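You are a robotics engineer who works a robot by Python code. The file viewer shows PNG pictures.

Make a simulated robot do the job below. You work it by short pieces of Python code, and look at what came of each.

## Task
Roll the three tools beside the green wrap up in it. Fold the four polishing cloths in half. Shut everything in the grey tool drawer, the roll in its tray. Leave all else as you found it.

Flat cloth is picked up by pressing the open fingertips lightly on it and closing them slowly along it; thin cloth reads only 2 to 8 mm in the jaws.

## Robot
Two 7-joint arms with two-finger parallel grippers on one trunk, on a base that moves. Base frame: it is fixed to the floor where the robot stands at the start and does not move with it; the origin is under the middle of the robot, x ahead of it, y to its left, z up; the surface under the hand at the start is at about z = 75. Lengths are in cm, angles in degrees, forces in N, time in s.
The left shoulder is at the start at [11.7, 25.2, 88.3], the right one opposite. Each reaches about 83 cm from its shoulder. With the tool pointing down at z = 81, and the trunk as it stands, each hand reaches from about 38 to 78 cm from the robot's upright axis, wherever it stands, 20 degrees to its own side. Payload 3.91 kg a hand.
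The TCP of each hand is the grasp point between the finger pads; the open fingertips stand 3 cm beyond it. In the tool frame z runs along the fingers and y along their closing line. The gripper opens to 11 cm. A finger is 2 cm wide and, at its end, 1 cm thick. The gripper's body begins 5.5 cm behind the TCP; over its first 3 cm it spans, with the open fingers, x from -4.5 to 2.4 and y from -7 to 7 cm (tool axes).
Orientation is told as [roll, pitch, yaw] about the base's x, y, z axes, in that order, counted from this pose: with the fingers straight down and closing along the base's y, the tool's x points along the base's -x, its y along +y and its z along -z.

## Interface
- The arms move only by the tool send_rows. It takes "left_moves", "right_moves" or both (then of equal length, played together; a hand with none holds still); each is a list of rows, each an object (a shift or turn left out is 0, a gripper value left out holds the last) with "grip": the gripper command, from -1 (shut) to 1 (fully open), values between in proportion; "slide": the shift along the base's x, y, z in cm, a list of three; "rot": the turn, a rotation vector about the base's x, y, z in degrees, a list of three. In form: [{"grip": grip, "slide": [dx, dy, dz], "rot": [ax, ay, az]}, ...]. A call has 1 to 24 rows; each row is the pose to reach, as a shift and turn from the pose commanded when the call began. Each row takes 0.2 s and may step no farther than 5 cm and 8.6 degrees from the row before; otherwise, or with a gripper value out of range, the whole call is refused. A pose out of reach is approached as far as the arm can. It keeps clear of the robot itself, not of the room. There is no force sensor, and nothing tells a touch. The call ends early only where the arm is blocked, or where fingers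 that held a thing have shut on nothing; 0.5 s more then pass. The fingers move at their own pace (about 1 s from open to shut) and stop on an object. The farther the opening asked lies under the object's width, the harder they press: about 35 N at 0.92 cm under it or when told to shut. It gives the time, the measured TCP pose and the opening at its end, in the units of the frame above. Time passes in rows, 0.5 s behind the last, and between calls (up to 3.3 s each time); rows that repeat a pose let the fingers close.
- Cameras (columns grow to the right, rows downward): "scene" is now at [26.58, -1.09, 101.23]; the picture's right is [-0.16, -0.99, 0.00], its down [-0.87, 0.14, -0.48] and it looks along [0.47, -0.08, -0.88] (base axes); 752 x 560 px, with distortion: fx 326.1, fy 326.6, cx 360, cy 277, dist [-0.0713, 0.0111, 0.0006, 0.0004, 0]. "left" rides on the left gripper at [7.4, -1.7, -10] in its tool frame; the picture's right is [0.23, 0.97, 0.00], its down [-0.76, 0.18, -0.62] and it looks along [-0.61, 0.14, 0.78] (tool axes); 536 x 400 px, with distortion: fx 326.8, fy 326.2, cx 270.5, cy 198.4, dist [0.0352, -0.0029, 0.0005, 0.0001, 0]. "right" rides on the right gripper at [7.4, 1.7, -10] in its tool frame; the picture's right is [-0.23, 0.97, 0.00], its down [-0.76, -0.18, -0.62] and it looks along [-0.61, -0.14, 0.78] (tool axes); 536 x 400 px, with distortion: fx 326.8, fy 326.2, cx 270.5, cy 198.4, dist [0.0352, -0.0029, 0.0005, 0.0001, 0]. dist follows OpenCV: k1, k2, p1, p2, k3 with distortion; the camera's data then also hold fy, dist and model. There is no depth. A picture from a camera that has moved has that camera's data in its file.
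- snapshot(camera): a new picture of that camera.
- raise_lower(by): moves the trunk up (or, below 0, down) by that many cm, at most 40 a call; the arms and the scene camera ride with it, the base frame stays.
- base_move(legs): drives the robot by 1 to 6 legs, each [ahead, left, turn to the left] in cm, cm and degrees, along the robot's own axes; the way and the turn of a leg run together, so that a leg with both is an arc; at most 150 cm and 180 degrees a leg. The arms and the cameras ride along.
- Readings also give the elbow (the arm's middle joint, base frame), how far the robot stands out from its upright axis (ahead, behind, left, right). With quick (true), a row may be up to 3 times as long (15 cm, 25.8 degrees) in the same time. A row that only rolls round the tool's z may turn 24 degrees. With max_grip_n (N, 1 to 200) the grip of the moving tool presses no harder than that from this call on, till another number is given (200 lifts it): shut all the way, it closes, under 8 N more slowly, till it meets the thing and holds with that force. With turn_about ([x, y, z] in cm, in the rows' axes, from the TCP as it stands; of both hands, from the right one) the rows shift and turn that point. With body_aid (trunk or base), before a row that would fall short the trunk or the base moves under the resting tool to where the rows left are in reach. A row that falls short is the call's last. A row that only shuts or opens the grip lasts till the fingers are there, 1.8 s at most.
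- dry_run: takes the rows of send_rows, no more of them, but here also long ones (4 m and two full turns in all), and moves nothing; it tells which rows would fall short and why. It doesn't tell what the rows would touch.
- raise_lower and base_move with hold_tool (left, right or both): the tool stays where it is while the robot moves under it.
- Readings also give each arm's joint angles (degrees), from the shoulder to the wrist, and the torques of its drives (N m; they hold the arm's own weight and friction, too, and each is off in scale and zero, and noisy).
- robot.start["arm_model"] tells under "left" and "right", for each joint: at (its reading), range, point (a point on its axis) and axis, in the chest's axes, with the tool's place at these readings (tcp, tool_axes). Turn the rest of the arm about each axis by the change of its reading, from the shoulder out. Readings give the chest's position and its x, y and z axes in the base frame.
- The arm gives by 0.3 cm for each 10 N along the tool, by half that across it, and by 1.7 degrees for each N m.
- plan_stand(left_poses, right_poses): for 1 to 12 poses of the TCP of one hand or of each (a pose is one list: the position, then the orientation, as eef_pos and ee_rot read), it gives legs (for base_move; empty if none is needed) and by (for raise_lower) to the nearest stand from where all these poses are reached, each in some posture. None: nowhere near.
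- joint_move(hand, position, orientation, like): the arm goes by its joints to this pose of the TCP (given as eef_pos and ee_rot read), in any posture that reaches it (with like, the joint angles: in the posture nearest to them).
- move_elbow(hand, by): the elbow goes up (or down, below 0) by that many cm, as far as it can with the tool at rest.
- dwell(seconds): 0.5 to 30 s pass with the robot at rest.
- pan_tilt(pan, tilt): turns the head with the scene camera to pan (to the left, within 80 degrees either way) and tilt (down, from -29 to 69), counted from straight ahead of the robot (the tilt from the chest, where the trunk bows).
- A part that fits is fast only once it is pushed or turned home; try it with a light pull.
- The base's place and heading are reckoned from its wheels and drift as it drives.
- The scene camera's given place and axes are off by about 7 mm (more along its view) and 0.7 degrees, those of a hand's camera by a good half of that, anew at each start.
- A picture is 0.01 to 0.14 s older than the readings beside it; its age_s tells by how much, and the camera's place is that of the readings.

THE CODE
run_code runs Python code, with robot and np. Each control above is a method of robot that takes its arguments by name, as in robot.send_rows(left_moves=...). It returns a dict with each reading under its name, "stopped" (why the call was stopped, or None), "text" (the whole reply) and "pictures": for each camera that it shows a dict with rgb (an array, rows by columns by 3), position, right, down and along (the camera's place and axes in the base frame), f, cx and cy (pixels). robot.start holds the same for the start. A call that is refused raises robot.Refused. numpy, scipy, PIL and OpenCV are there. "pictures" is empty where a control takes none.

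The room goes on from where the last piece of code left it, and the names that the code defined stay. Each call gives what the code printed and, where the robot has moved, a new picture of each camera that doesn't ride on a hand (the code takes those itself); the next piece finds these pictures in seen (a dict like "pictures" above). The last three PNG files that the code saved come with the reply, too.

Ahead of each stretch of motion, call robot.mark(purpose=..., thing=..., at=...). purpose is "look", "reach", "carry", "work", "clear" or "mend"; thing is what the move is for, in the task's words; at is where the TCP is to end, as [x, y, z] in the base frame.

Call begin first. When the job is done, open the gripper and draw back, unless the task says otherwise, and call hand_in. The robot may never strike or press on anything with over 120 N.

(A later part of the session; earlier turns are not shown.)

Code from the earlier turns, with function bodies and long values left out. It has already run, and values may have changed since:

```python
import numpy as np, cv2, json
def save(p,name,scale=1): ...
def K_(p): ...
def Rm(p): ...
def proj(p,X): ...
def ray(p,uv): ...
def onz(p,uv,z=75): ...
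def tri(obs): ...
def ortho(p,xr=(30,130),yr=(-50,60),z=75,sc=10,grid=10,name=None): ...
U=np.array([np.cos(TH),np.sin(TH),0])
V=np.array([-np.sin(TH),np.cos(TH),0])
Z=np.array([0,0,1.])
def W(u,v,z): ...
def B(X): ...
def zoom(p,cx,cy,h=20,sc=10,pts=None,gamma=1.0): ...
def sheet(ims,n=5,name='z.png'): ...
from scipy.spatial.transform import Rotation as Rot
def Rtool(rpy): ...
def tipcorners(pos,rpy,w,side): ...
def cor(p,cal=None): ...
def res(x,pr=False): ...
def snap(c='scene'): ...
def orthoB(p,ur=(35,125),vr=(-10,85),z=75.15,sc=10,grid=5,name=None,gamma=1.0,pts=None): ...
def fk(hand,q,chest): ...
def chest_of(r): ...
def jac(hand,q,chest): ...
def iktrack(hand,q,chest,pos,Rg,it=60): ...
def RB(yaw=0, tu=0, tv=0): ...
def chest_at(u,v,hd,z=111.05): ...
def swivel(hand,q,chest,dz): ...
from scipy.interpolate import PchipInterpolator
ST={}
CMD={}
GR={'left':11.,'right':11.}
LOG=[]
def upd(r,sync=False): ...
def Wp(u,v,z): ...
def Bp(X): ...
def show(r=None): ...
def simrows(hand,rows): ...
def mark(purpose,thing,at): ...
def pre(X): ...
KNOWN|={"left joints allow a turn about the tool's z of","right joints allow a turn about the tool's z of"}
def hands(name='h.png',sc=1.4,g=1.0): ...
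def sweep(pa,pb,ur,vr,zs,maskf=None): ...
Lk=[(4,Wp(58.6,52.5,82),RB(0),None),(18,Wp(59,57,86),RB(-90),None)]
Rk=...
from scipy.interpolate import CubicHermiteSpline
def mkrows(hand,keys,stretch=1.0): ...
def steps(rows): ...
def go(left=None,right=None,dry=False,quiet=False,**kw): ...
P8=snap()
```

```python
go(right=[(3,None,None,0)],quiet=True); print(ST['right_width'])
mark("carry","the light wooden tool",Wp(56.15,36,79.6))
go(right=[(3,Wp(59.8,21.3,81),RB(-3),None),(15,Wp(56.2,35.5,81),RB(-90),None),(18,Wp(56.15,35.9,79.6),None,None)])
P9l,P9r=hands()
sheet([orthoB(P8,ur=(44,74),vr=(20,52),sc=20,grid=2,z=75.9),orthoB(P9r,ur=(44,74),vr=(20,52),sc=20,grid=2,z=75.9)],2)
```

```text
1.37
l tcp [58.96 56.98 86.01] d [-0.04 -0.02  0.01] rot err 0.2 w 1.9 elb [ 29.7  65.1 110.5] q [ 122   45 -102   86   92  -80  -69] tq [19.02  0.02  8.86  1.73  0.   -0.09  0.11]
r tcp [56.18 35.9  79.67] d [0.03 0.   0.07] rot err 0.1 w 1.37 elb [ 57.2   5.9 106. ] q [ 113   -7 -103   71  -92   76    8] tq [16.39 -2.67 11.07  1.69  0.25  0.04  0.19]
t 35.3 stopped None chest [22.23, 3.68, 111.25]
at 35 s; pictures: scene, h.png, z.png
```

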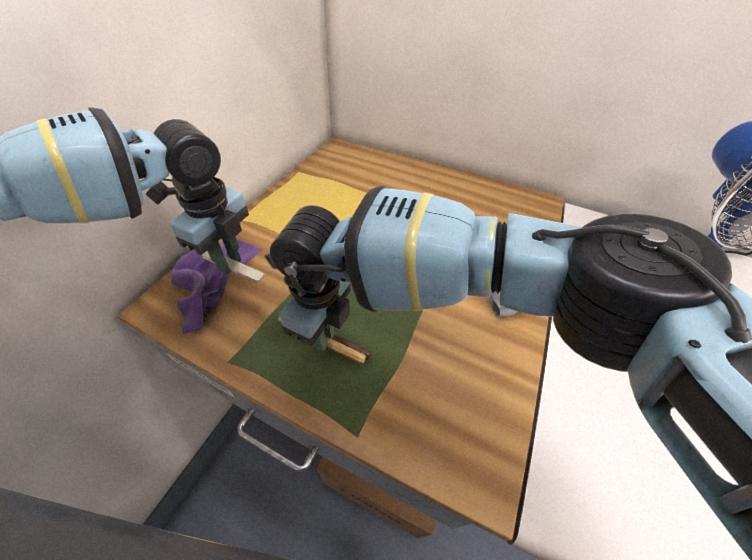

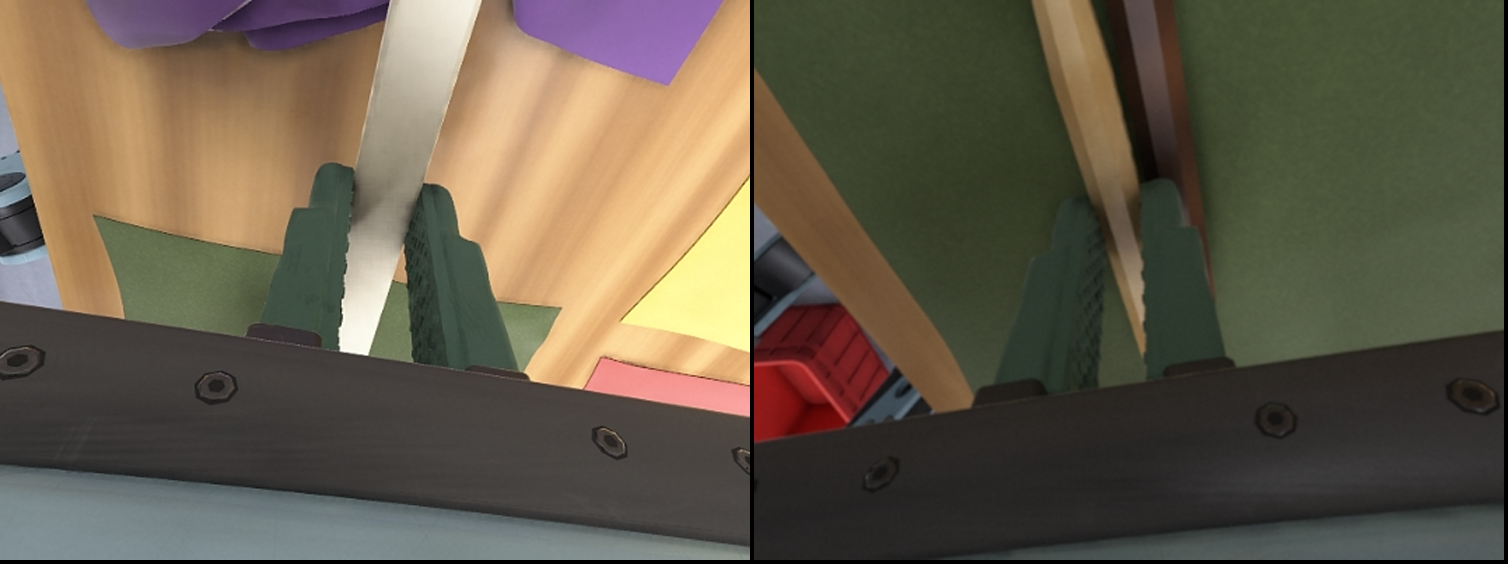

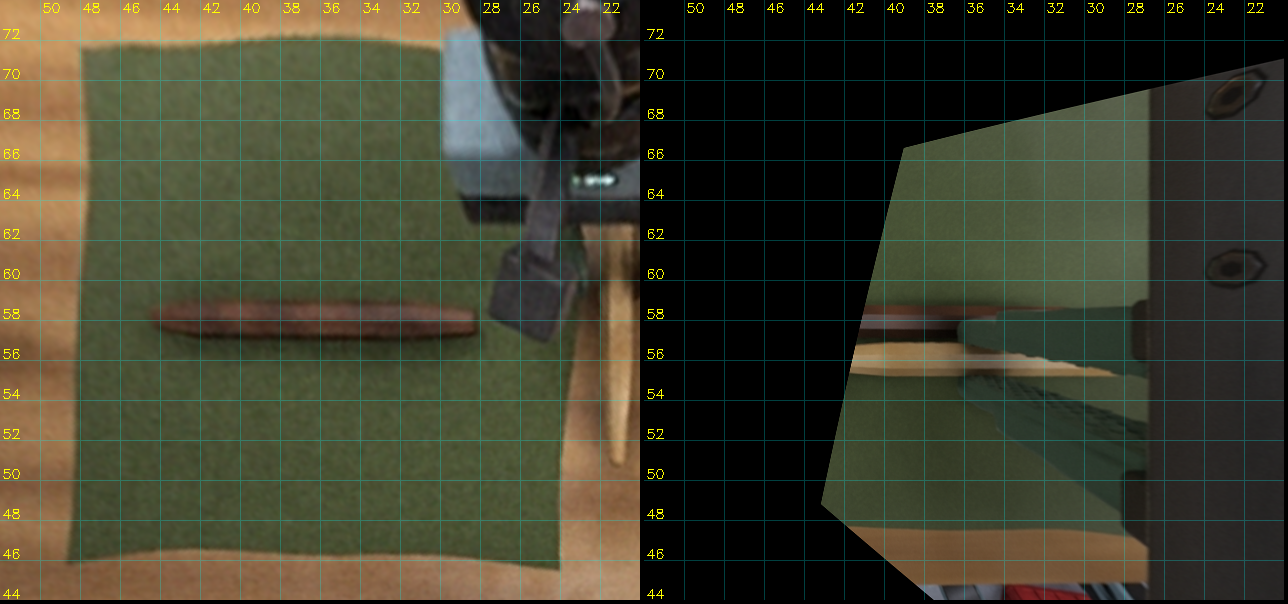

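```python
go(right=[(2,Wp(56.2,35.9,79.15),None,None),(4,None,None,2.6),(5,None,None,None)],quiet=True)
mark("carry","the white tool",Wp(57.1,36.2,81))
Rk=[(2,Wp(56.2,35.5,81.3),None,None),(10,Wp(50,15,82),None,4.0),(14,None,None,None)]
Lk=[(4,None,None,None),(14,Wp(57.1,36.2,81.3),None,None)]
go(Lk,Rk)
P10l,P10r=hands(); P10=snap(); save(P10,'s.png',2)
sheet([orthoB(P10,ur=(44,74),vr=(20,52),sc=20,grid=2,z=75.9),orthoB(P10l,ur=(44,74),vr=(20,52),sc=20,grid=2,z=75.9)],2)
```

```text
l tcp [57.1  36.19 81.35] d [-0.   -0.01  0.05] rot err 0.3 w 1.9 elb [ 37.5  58.6 108.4] q [ 117   28 -104  100   85  -75  -35] tq [18.01  0.89  8.89  2.27 -0.03  0.01  0.06]
r tcp [50.02 15.02 82.01] d [0.02 0.02 0.01] rot err 0.2 w 3.89 elb [ 62.2 -12.  109.5] q [ 120   25 -108  125 -100   75   30] tq [13.02 -1.48 10.56  2.29  0.19 -0.03  0.18]
t 39.5 stopped None chest [22.23, 3.68, 111.26]
at 40 s; pictures: scene, h.png, s.png, z.png
```

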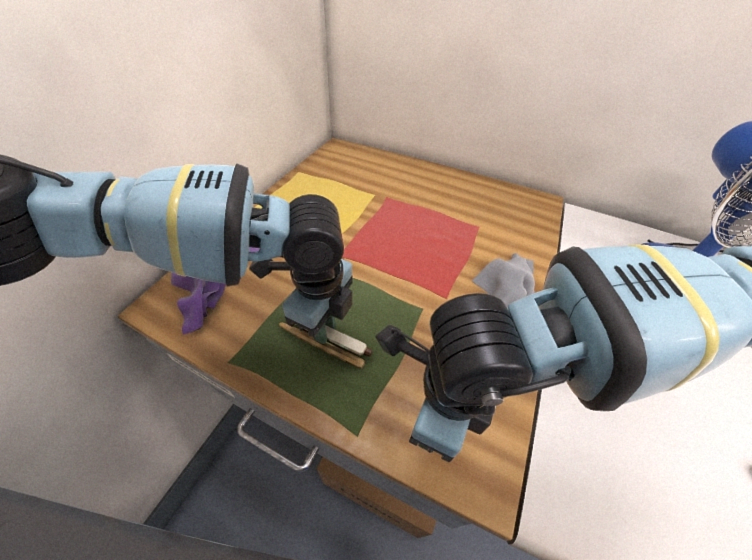

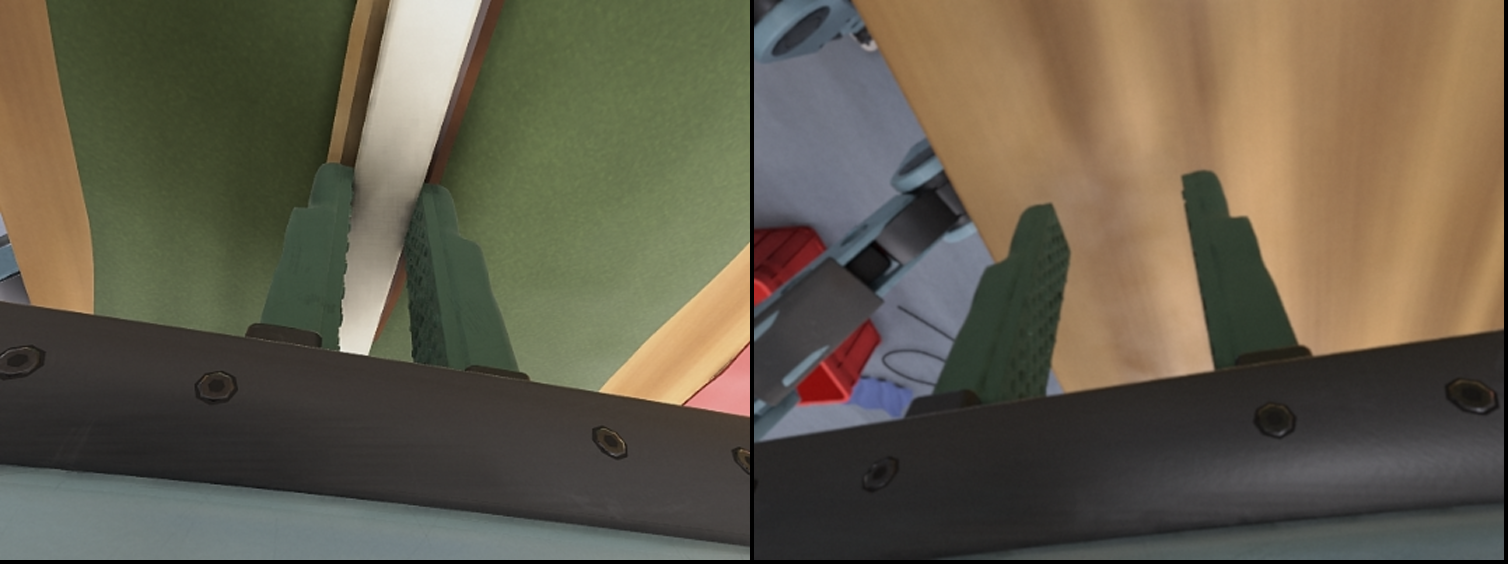

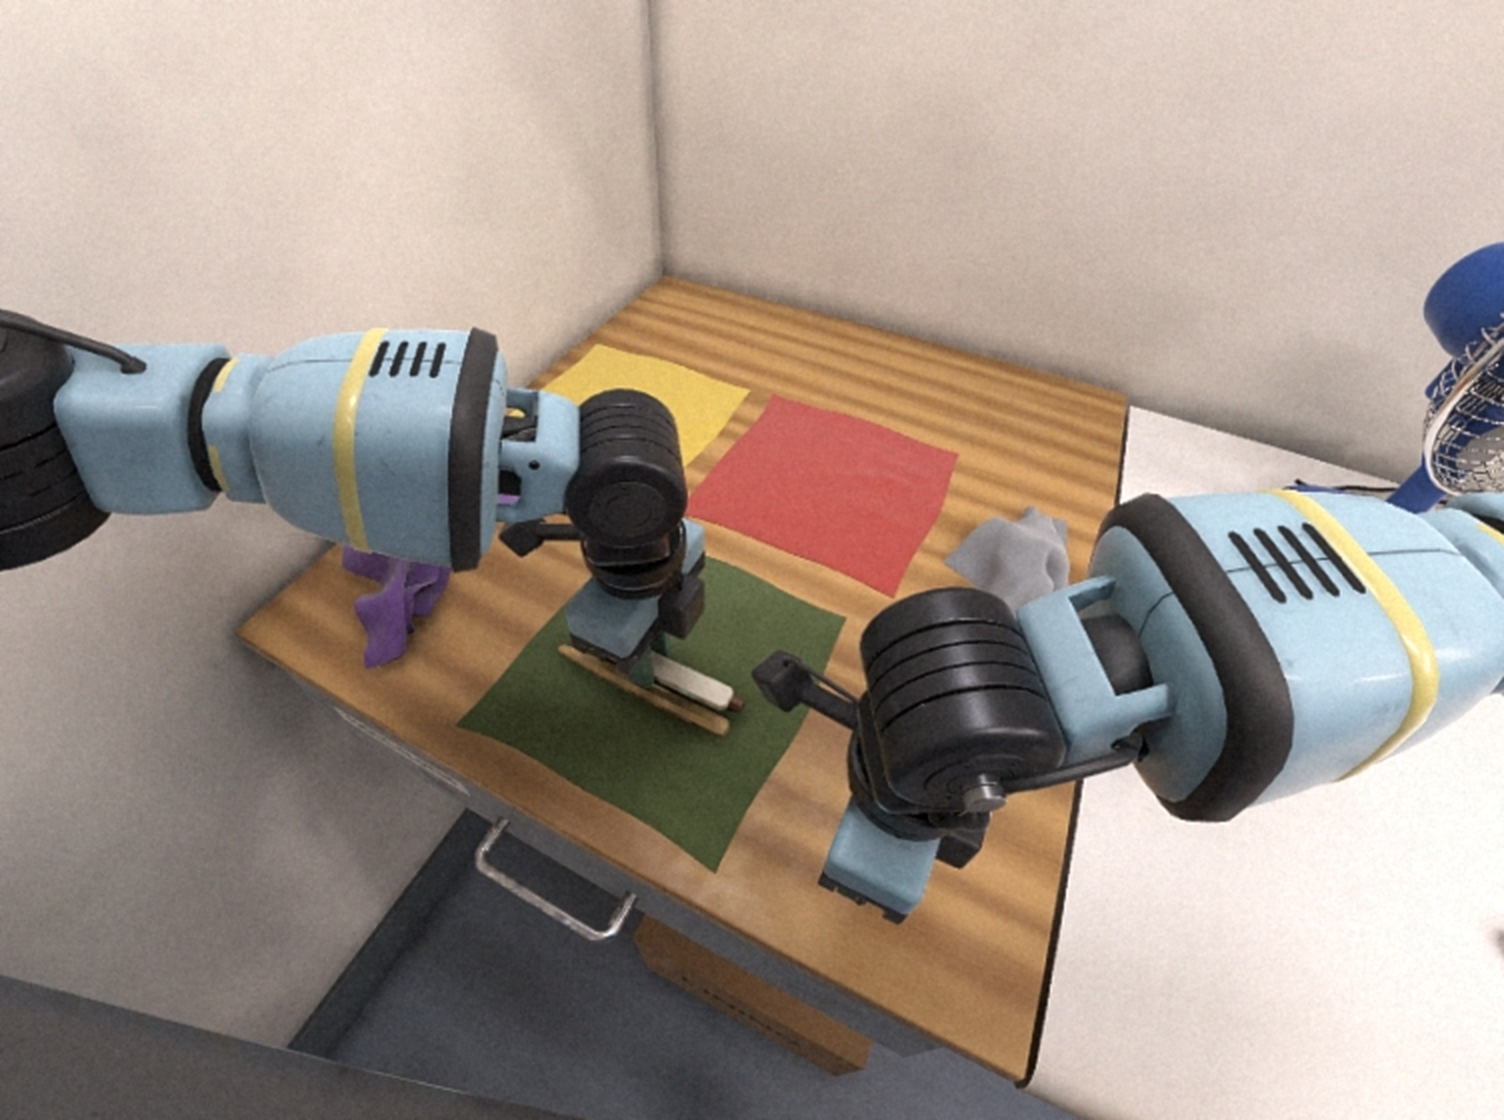

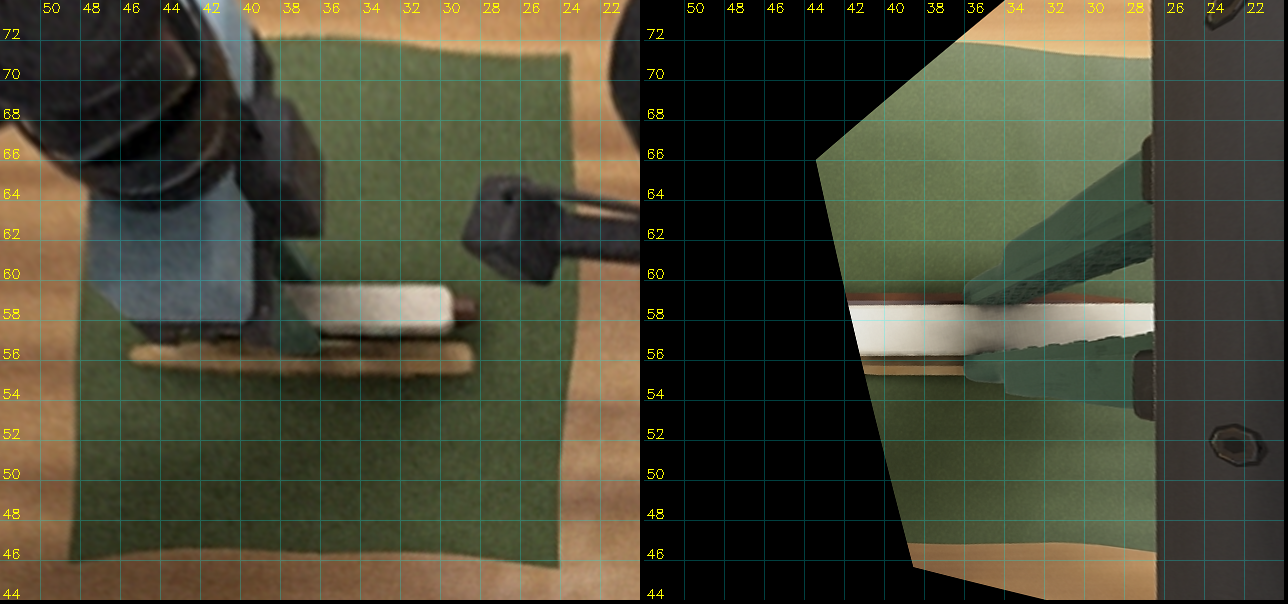

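```python
go(left=[(4,Wp(57.0,36.4,80.05),None,None),(6,None,None,3.0),(7,None,None,None)],quiet=True)
mark("reach","the near edge of the green wrap",Wp(49.2,45.3,78.3))
Lk=[(2,Wp(56.8,36.6,82),None,None),(9,Wp(49.3,45.2,81),None,4.0),(14,Wp(49.2,45.3,78.5),None,None)]
Rk=[(3,None,None,None),(10,Wp(48.9,27,80.5),None,4.0),(14,Wp(48.9,27.3,77.95),None,None)]
go(Lk,Rk)
P11l,P11r=hands(); P11=snap(); save(P11,'s.png',2)
```

```text
l tcp [49.18 45.32 78.53] d [-0.02  0.02  0.03] rot err 0.3 w 4.0 elb [ 28.2  65.8 107.5] q [ 115   47 -108  114   78  -72  -40] tq [15.78  0.51  8.18  2.89  0.   -0.17  0.12]
r tcp [48.87 27.29 77.98] d [-0.03 -0.01  0.03] rot err 0.2 w 3.89 elb [ 60.    0.1 106. ] q [ 114    4 -107  101  -99   74   28] tq [14.45 -1.55 11.67  2.73  0.16 -0.03  0.16]
t 44.3 stopped None chest [22.21, 3.69, 111.29]
at 44 s; pictures: scene, h.png, s.png
```

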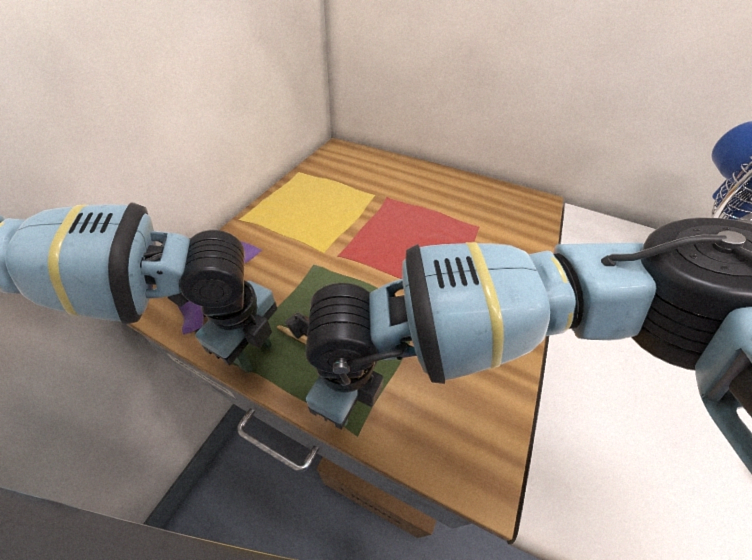

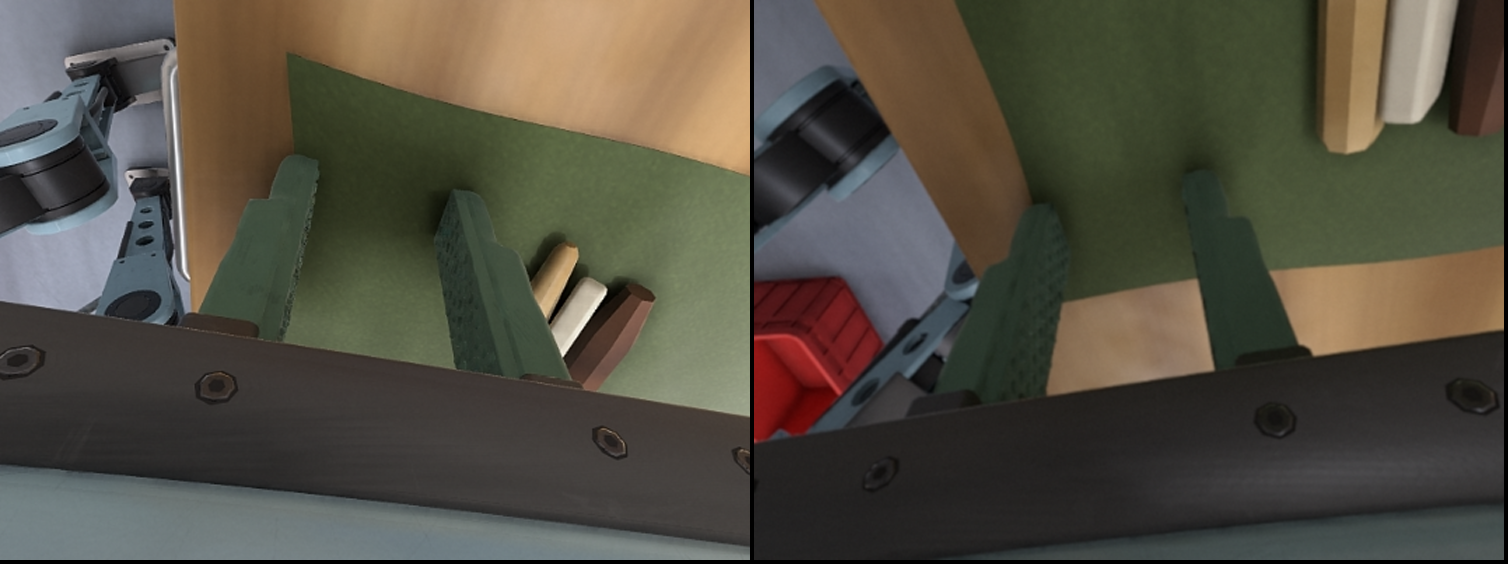

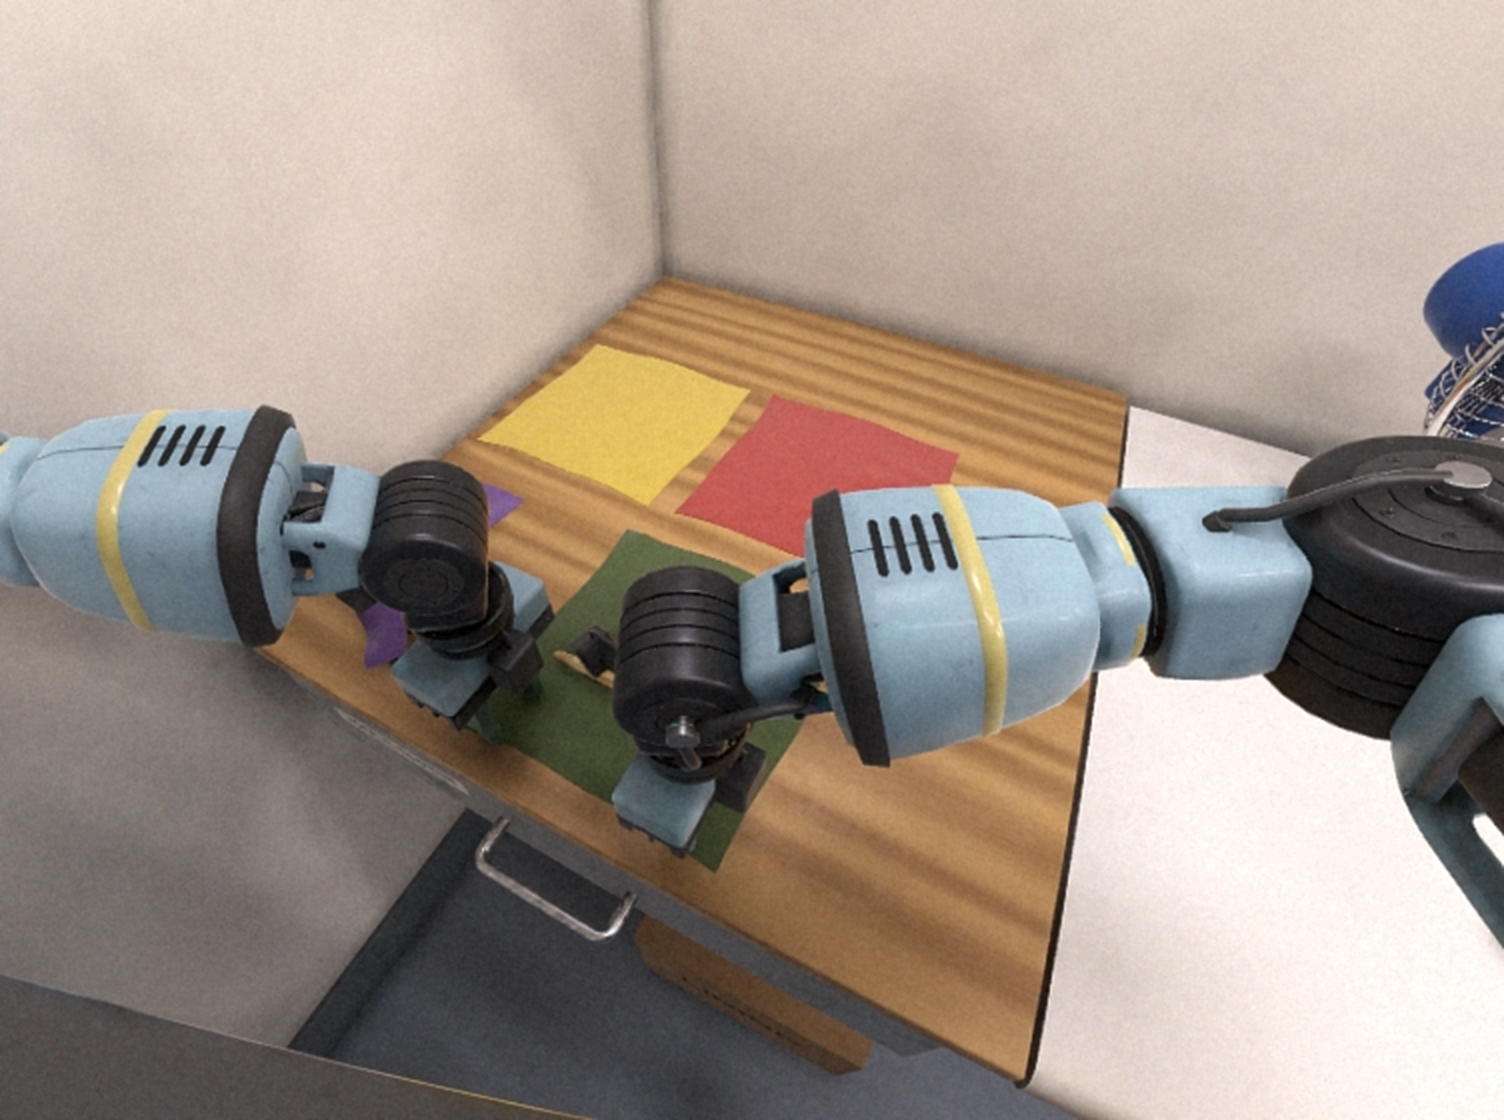

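```python
def lift(p,dz):
    q=dict(p); q['position']=p['position']+np.array([0,0,dz]); return q
sheet([orthoB(P11l,ur=(42,68),vr=(32,54),sc=20,grid=2,z=75.9),orthoB(lift(P11r,0.6),ur=(42,68),vr=(18,40),sc=20,grid=2,z=75.9)],2)
for k in range(2):
    go([(2,CMD['left'][0]-[0,0,0.3],None,None)],[(2,CMD['right'][0]-[0,0,0.3],None,None)])
```

```text
l tcp [49.2  45.3  78.49] d [ 0.   -0.    0.29] rot err 0.2 w 4.0 elb [ 28.5  65.7 107.8] q [ 116   47 -109  114   78  -71  -40] tq [13.65 -0.37  6.96  2.37  0.05 -0.01  0.06]
r tcp [48.86 27.26 77.8 ] d [-0.04 -0.04  0.15] rot err 0.2 w 3.86 elb [ 60.1  -0.  106. ] q [ 114    4 -108  101 -100   74   28] tq [13.06 -1.94 10.62  2.    0.29 -0.1   0.21]
t 44.9 stopped None chest [22.18, 3.67, 111.31]
l tcp [49.25 45.29 78.45] d [ 0.05 -0.01  0.55] rot err 0.2 w 4.03 elb [ 28.5  65.7 107.8] q [ 116   47 -109  114   78  -71  -40] tq [11.44 -0.48  5.46  1.89 -0.07  0.5   0.15]
r tcp [48.86 27.26 77.78] d [-0.04 -0.04  0.43] rot err 0.2 w 3.86 elb [ 60.   -0.  105.9] q [ 113    4 -108  101 -100   74   28] tq [11.28 -1.91  8.02  1.98  0.19 -0.38  0.13]
t 45.5 stopped None chest [22.1, 3.67, 111.32]
at 46 s; pictures: scene, z.png
```

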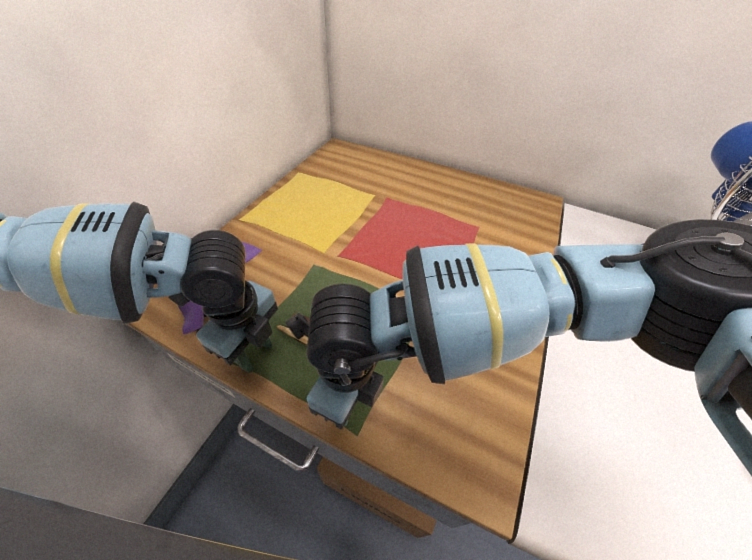

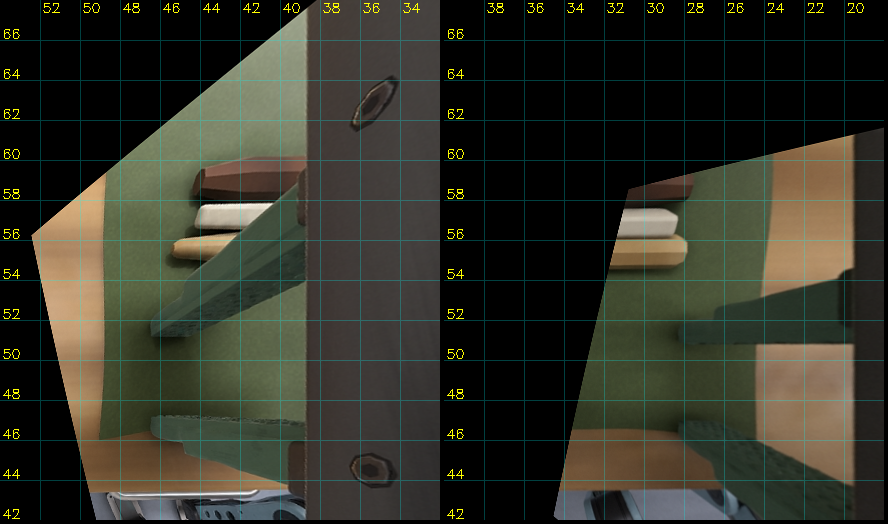

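```python
ZC={'left':78.5,'right':77.8}
mark("work","the near edge of the green wrap",Wp(51,45.3,78.2))
go([(7,Wp(50.5,45.3,78.2),None,1.4),(10,Wp(51.0,45.3,78.2),None,0),(12,None,None,None)],[(7,Wp(50.2,27.3,77.5),None,1.4),(10,Wp(50.7,27.3,77.5),None,0),(12,None,None,None)])
P12l,P12r=hands(g=0.7)
```

```text
l tcp [50.99 45.24 78.48] d [-0.01 -0.06  0.28] rot err 0.1 w 0.2 elb [ 29.6  65.1 107.7] q [ 116   45 -108  110   80  -72  -42] tq [14.77  0.03  7.1   2.65 -0.07  0.11  0.13]
r tcp [50.62 27.33 77.78] d [-0.08  0.03  0.28] rot err 0.4 w 0.2 elb [ 60.2  -0.5 105.9] q [ 114    5 -107   98  -99   73   24] tq [13.56 -1.3   9.78  1.5  -0.02  0.1   0.19]
t 48.3 stopped None chest [22.14, 3.69, 111.3]
at 48 s; pictures: scene, h.png
```

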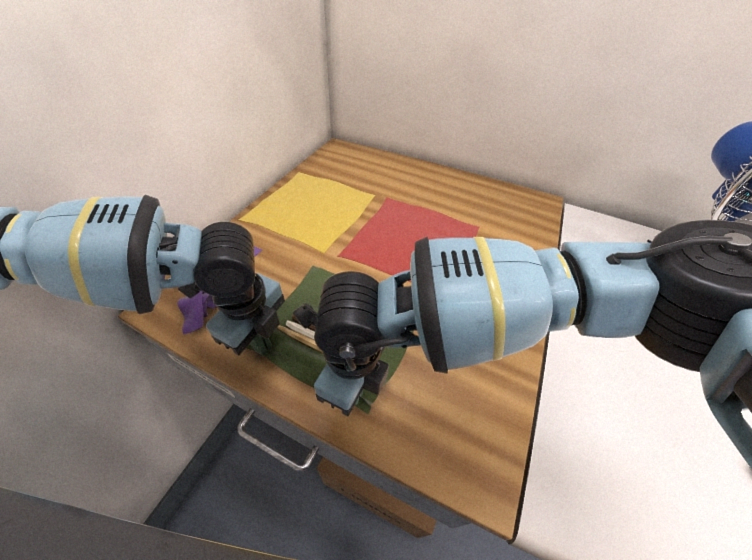

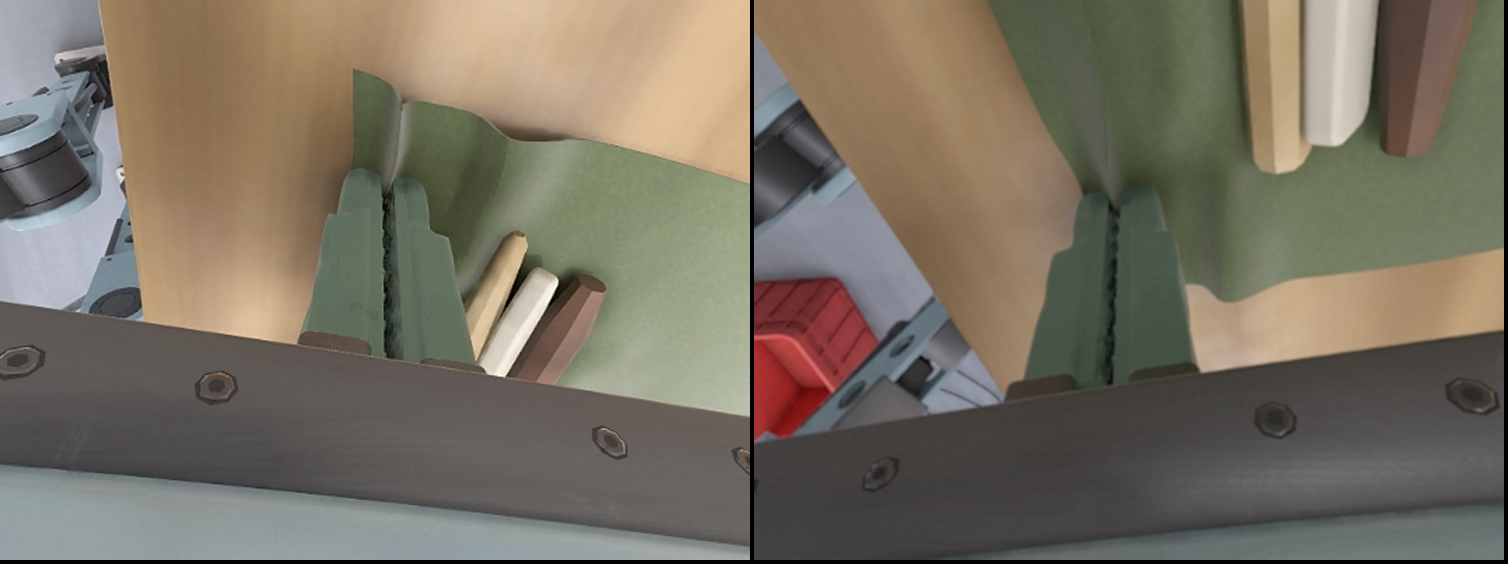

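```python
DZ={'left':0.3,'right':-0.4}
def T(h,k,u,v,z,R_,g=None):
    return (k,Wp(u,v,z+DZ[h])-3*R_[:,2],R_,g)
def both(seq,vl,vr,du=0.0,yl=-90,yr=-90):
    return [T('left',k,u+du/2,vl,z,RB(yl,0,tv),g) for k,u,z,tv,g in seq],[T('right',k,u-du/2,vr,z,RB(yr,0,tv),g) for k,u,z,tv,g in seq]
mark("work","the near edge of the green wrap",Wp(58.5,45.3,80.5))
Lk,Rk=both([(4,51.6,77.4,3,None),(8,53.8,79.0,12,None),(12,56.2,78.6,22,None)],45.3,27.3,0.2)
go(Lk,Rk)
P13l,P13r=hands(g=0.7); P13=snap(); save(zoom(P13,310,340,h=100,sc=5,gamma=0.7),'s.png')
```

```text
l tcp [57.4  45.26 81.78] d [-0.02 -0.04  0.1 ] rot err 0.2 w 0.2 elb [ 37.8  58.1 108.1] q [ 117   26 -106   77  103  -92  -60] tq [19.7   0.82  8.33  1.2   0.11 -0.38  0.09]
r tcp [57.24 27.26 81.07] d [ 0.01 -0.04  0.09] rot err 0.0 w 0.2 elb [ 60.6  -2.8 104.2] q [110   9 -96  78 -76  82  -5] tq [16.92 -1.84 10.87  2.48  0.52 -0.03  0.22]
t 51.2 stopped None chest [22.22, 3.66, 111.27]
at 51 s; pictures: scene, h.png, s.png
```

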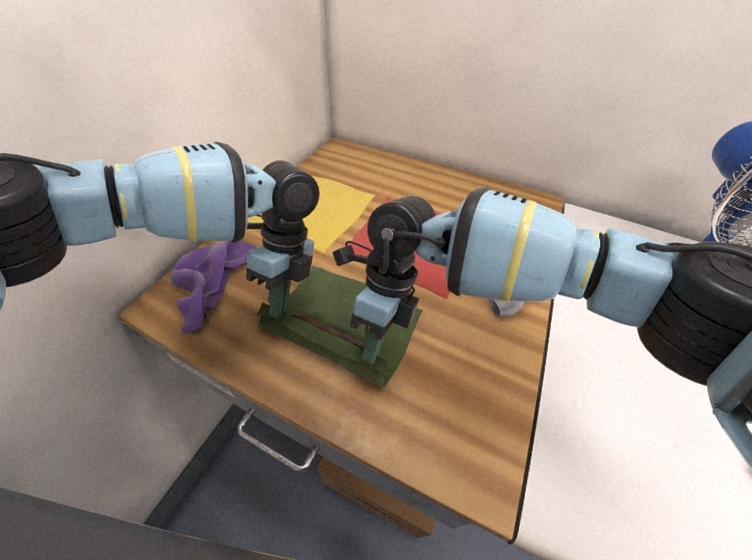

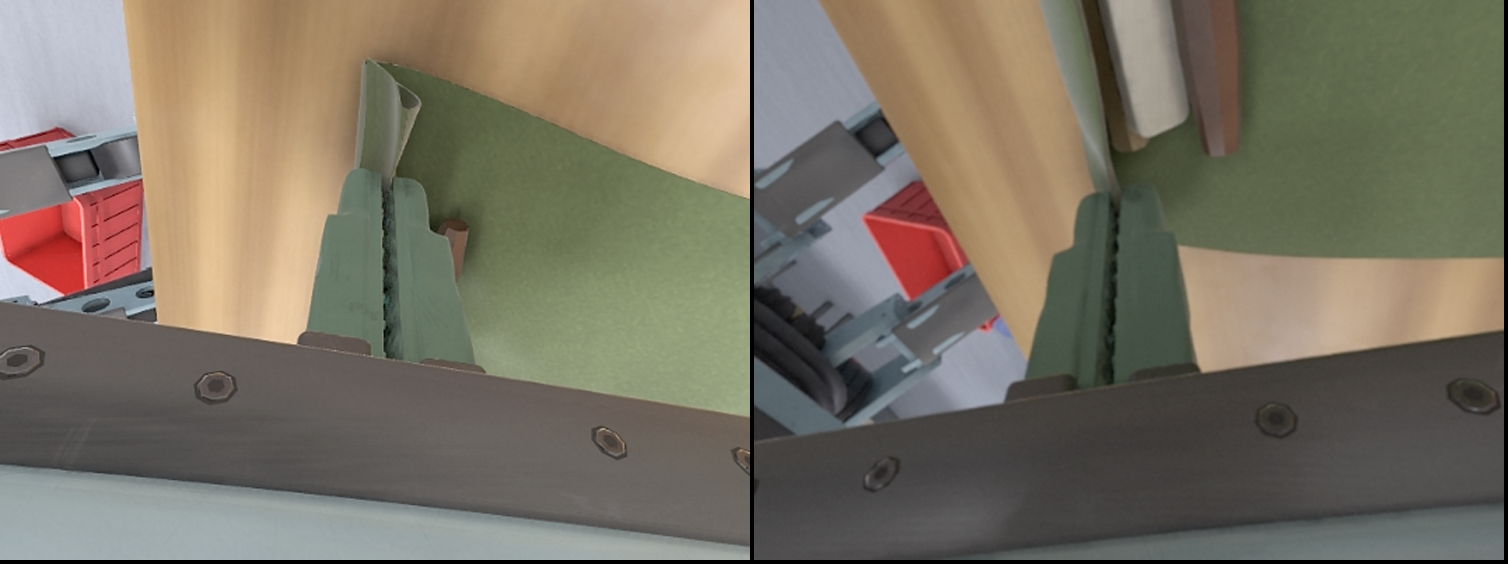

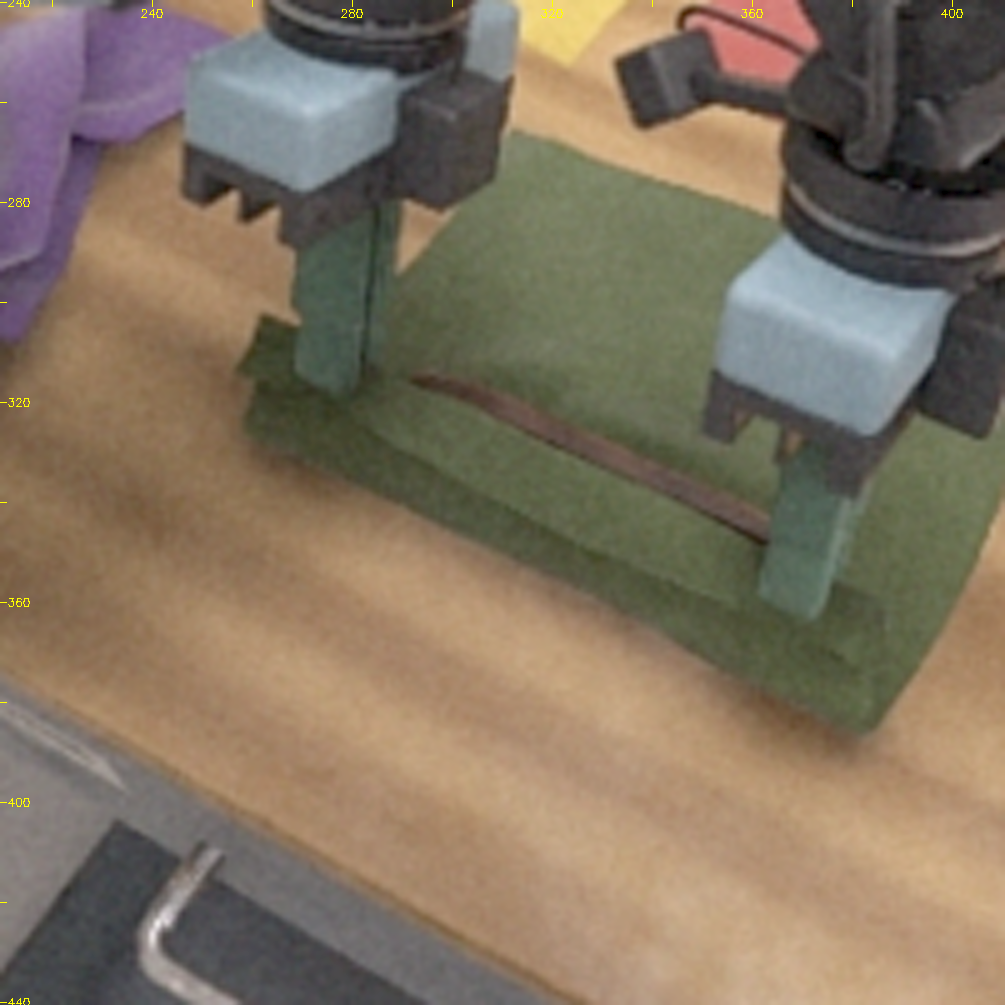

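```python
Lk,Rk=both([(6,59.0,78.0,36,None)],45.3,27.3,0.2)
go(Lk,Rk)
P14l,P14r=hands('h0.png',g=0.7)
Lk,Rk=both([(2,58.7,78.2,36,1.3),(6,58.0,78.8,36,3.2),(7,58.0,78.8,36,3.2)],45.3,27.3,0.2)
go(Lk,Rk)
P15l,P15r=hands(g=0.7); P15=snap(); save(zoom(P15,320,340,h=100,sc=5,gamma=0.7),'s.png')
```

```text
l tcp [60.88 45.3  80.78] d [ 0.02 -0.    0.05] rot err 0.0 w 0.2 elb [ 42.7  49.5 105. ] q [ 112    9 -106   42  107 -108  -76] tq [22.13  0.73  5.27  0.56  0.06 -0.58  0.2 ]
r tcp [60.68 27.26 80.05] d [ 0.02 -0.04  0.02] rot err 0.1 w 0.2 elb [ 59.3  -0.2 101.8] q [105   4 -92  55 -66  92 -22] tq [17.45 -2.4   9.71  3.16  0.79  0.2   0.21]
t 52.8 stopped None chest [22.24, 3.65, 111.27]
l tcp [59.83 45.31 81.55] d [-0.03  0.01  0.02] rot err 0.2 w 3.19 elb [ 42.   51.4 105.7] q [ 113   13 -106   50  107 -107  -72] tq [21.99  0.86  6.38  0.99  0.19 -0.8   0.2 ]
r tcp [59.7  27.27 80.88] d [ 0.04 -0.03  0.05] rot err 0.2 w 3.22 elb [ 59.6  -0.9 102.1] q [106   6 -92  59 -66  91 -19] tq [17.83 -2.14  9.78  2.07  0.82  0.28  0.21]
t 54.5 stopped None chest [22.23, 3.66, 111.27]
at 55 s; pictures: scene, h0.png, h.png, s.png
```

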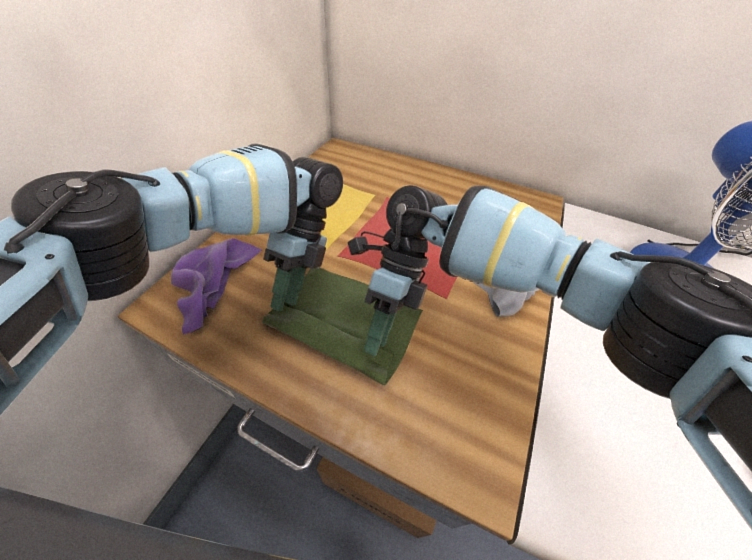

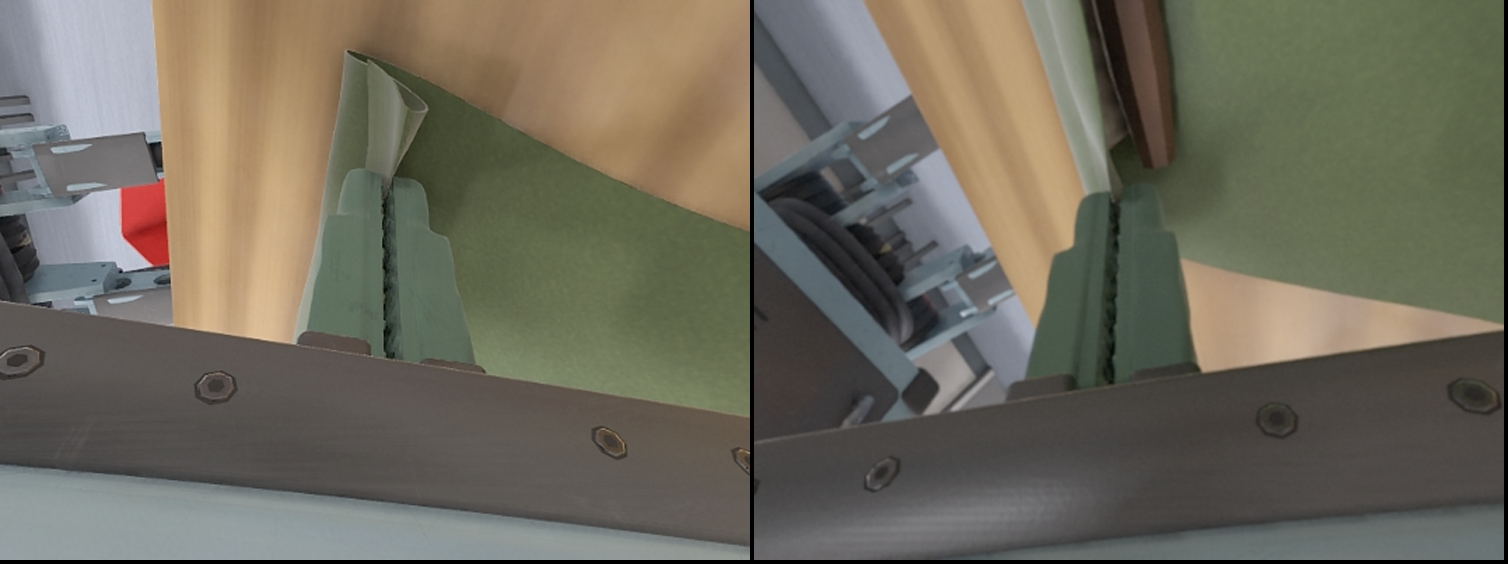

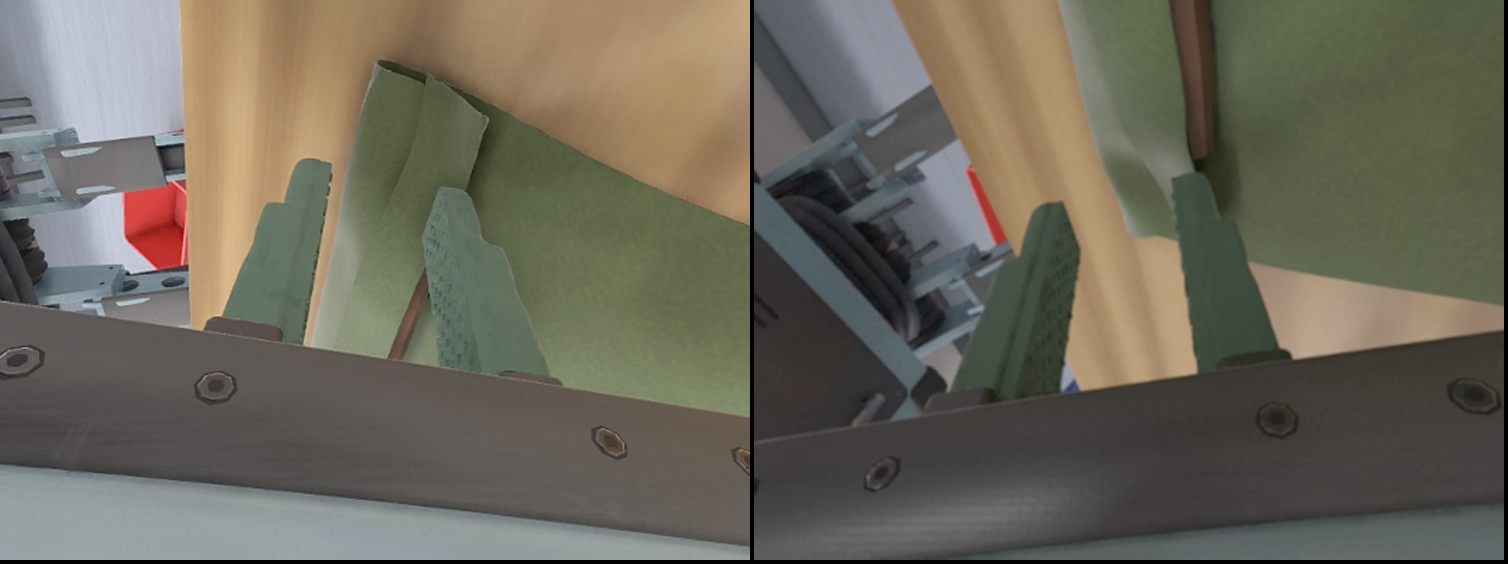

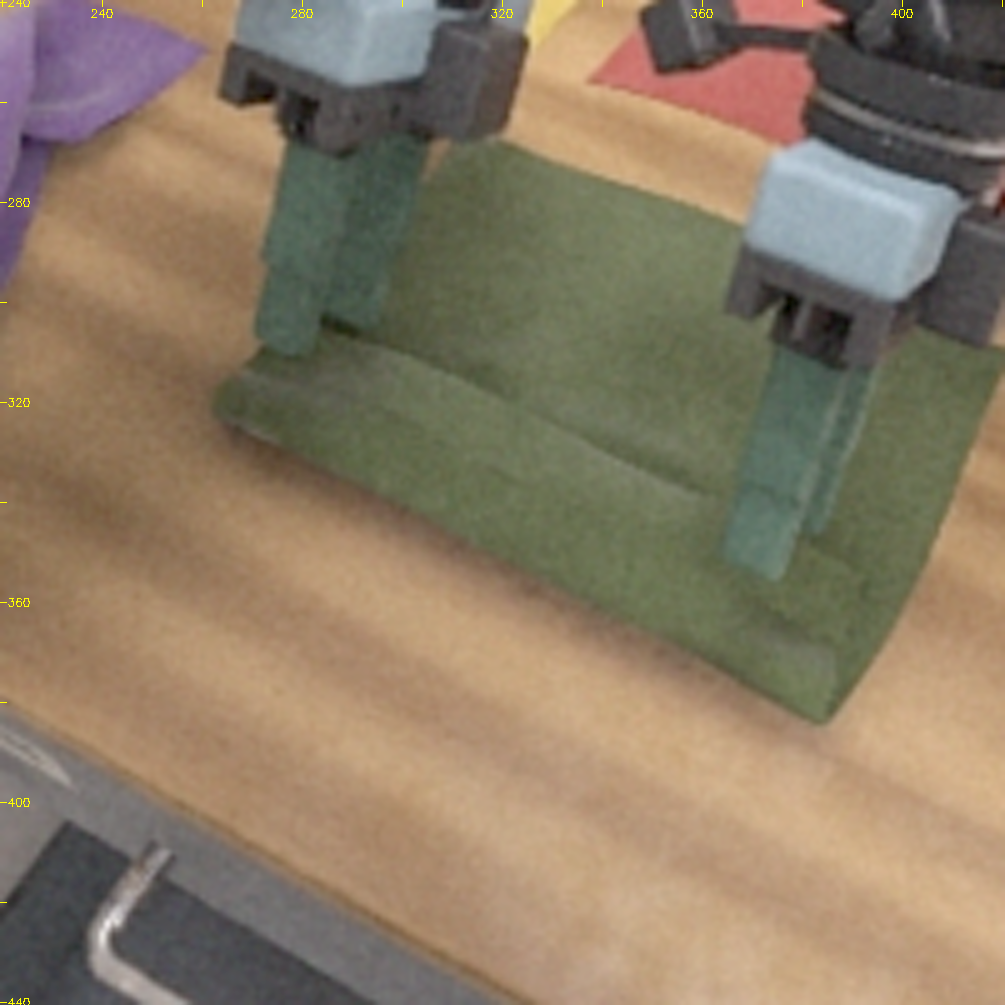

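```python
sheet([orthoB(P15,ur=(50,76),vr=(20,52),sc=18,grid=2,z=76.2,gamma=0.7),orthoB(P15l,ur=(50,76),vr=(30,52),sc=18,grid=2,z=76.2,gamma=0.7),orthoB(lift(P15r,0.4),ur=(50,76),vr=(20,42),sc=18,grid=2,z=76.2,gamma=0.7)],3)
orthoB(P15,ur=(50,80),vr=(18,54),sc=20,grid=2,z=75.2,name='a.png')
```

```text
at 55 s; pictures: z.png, a.png
```

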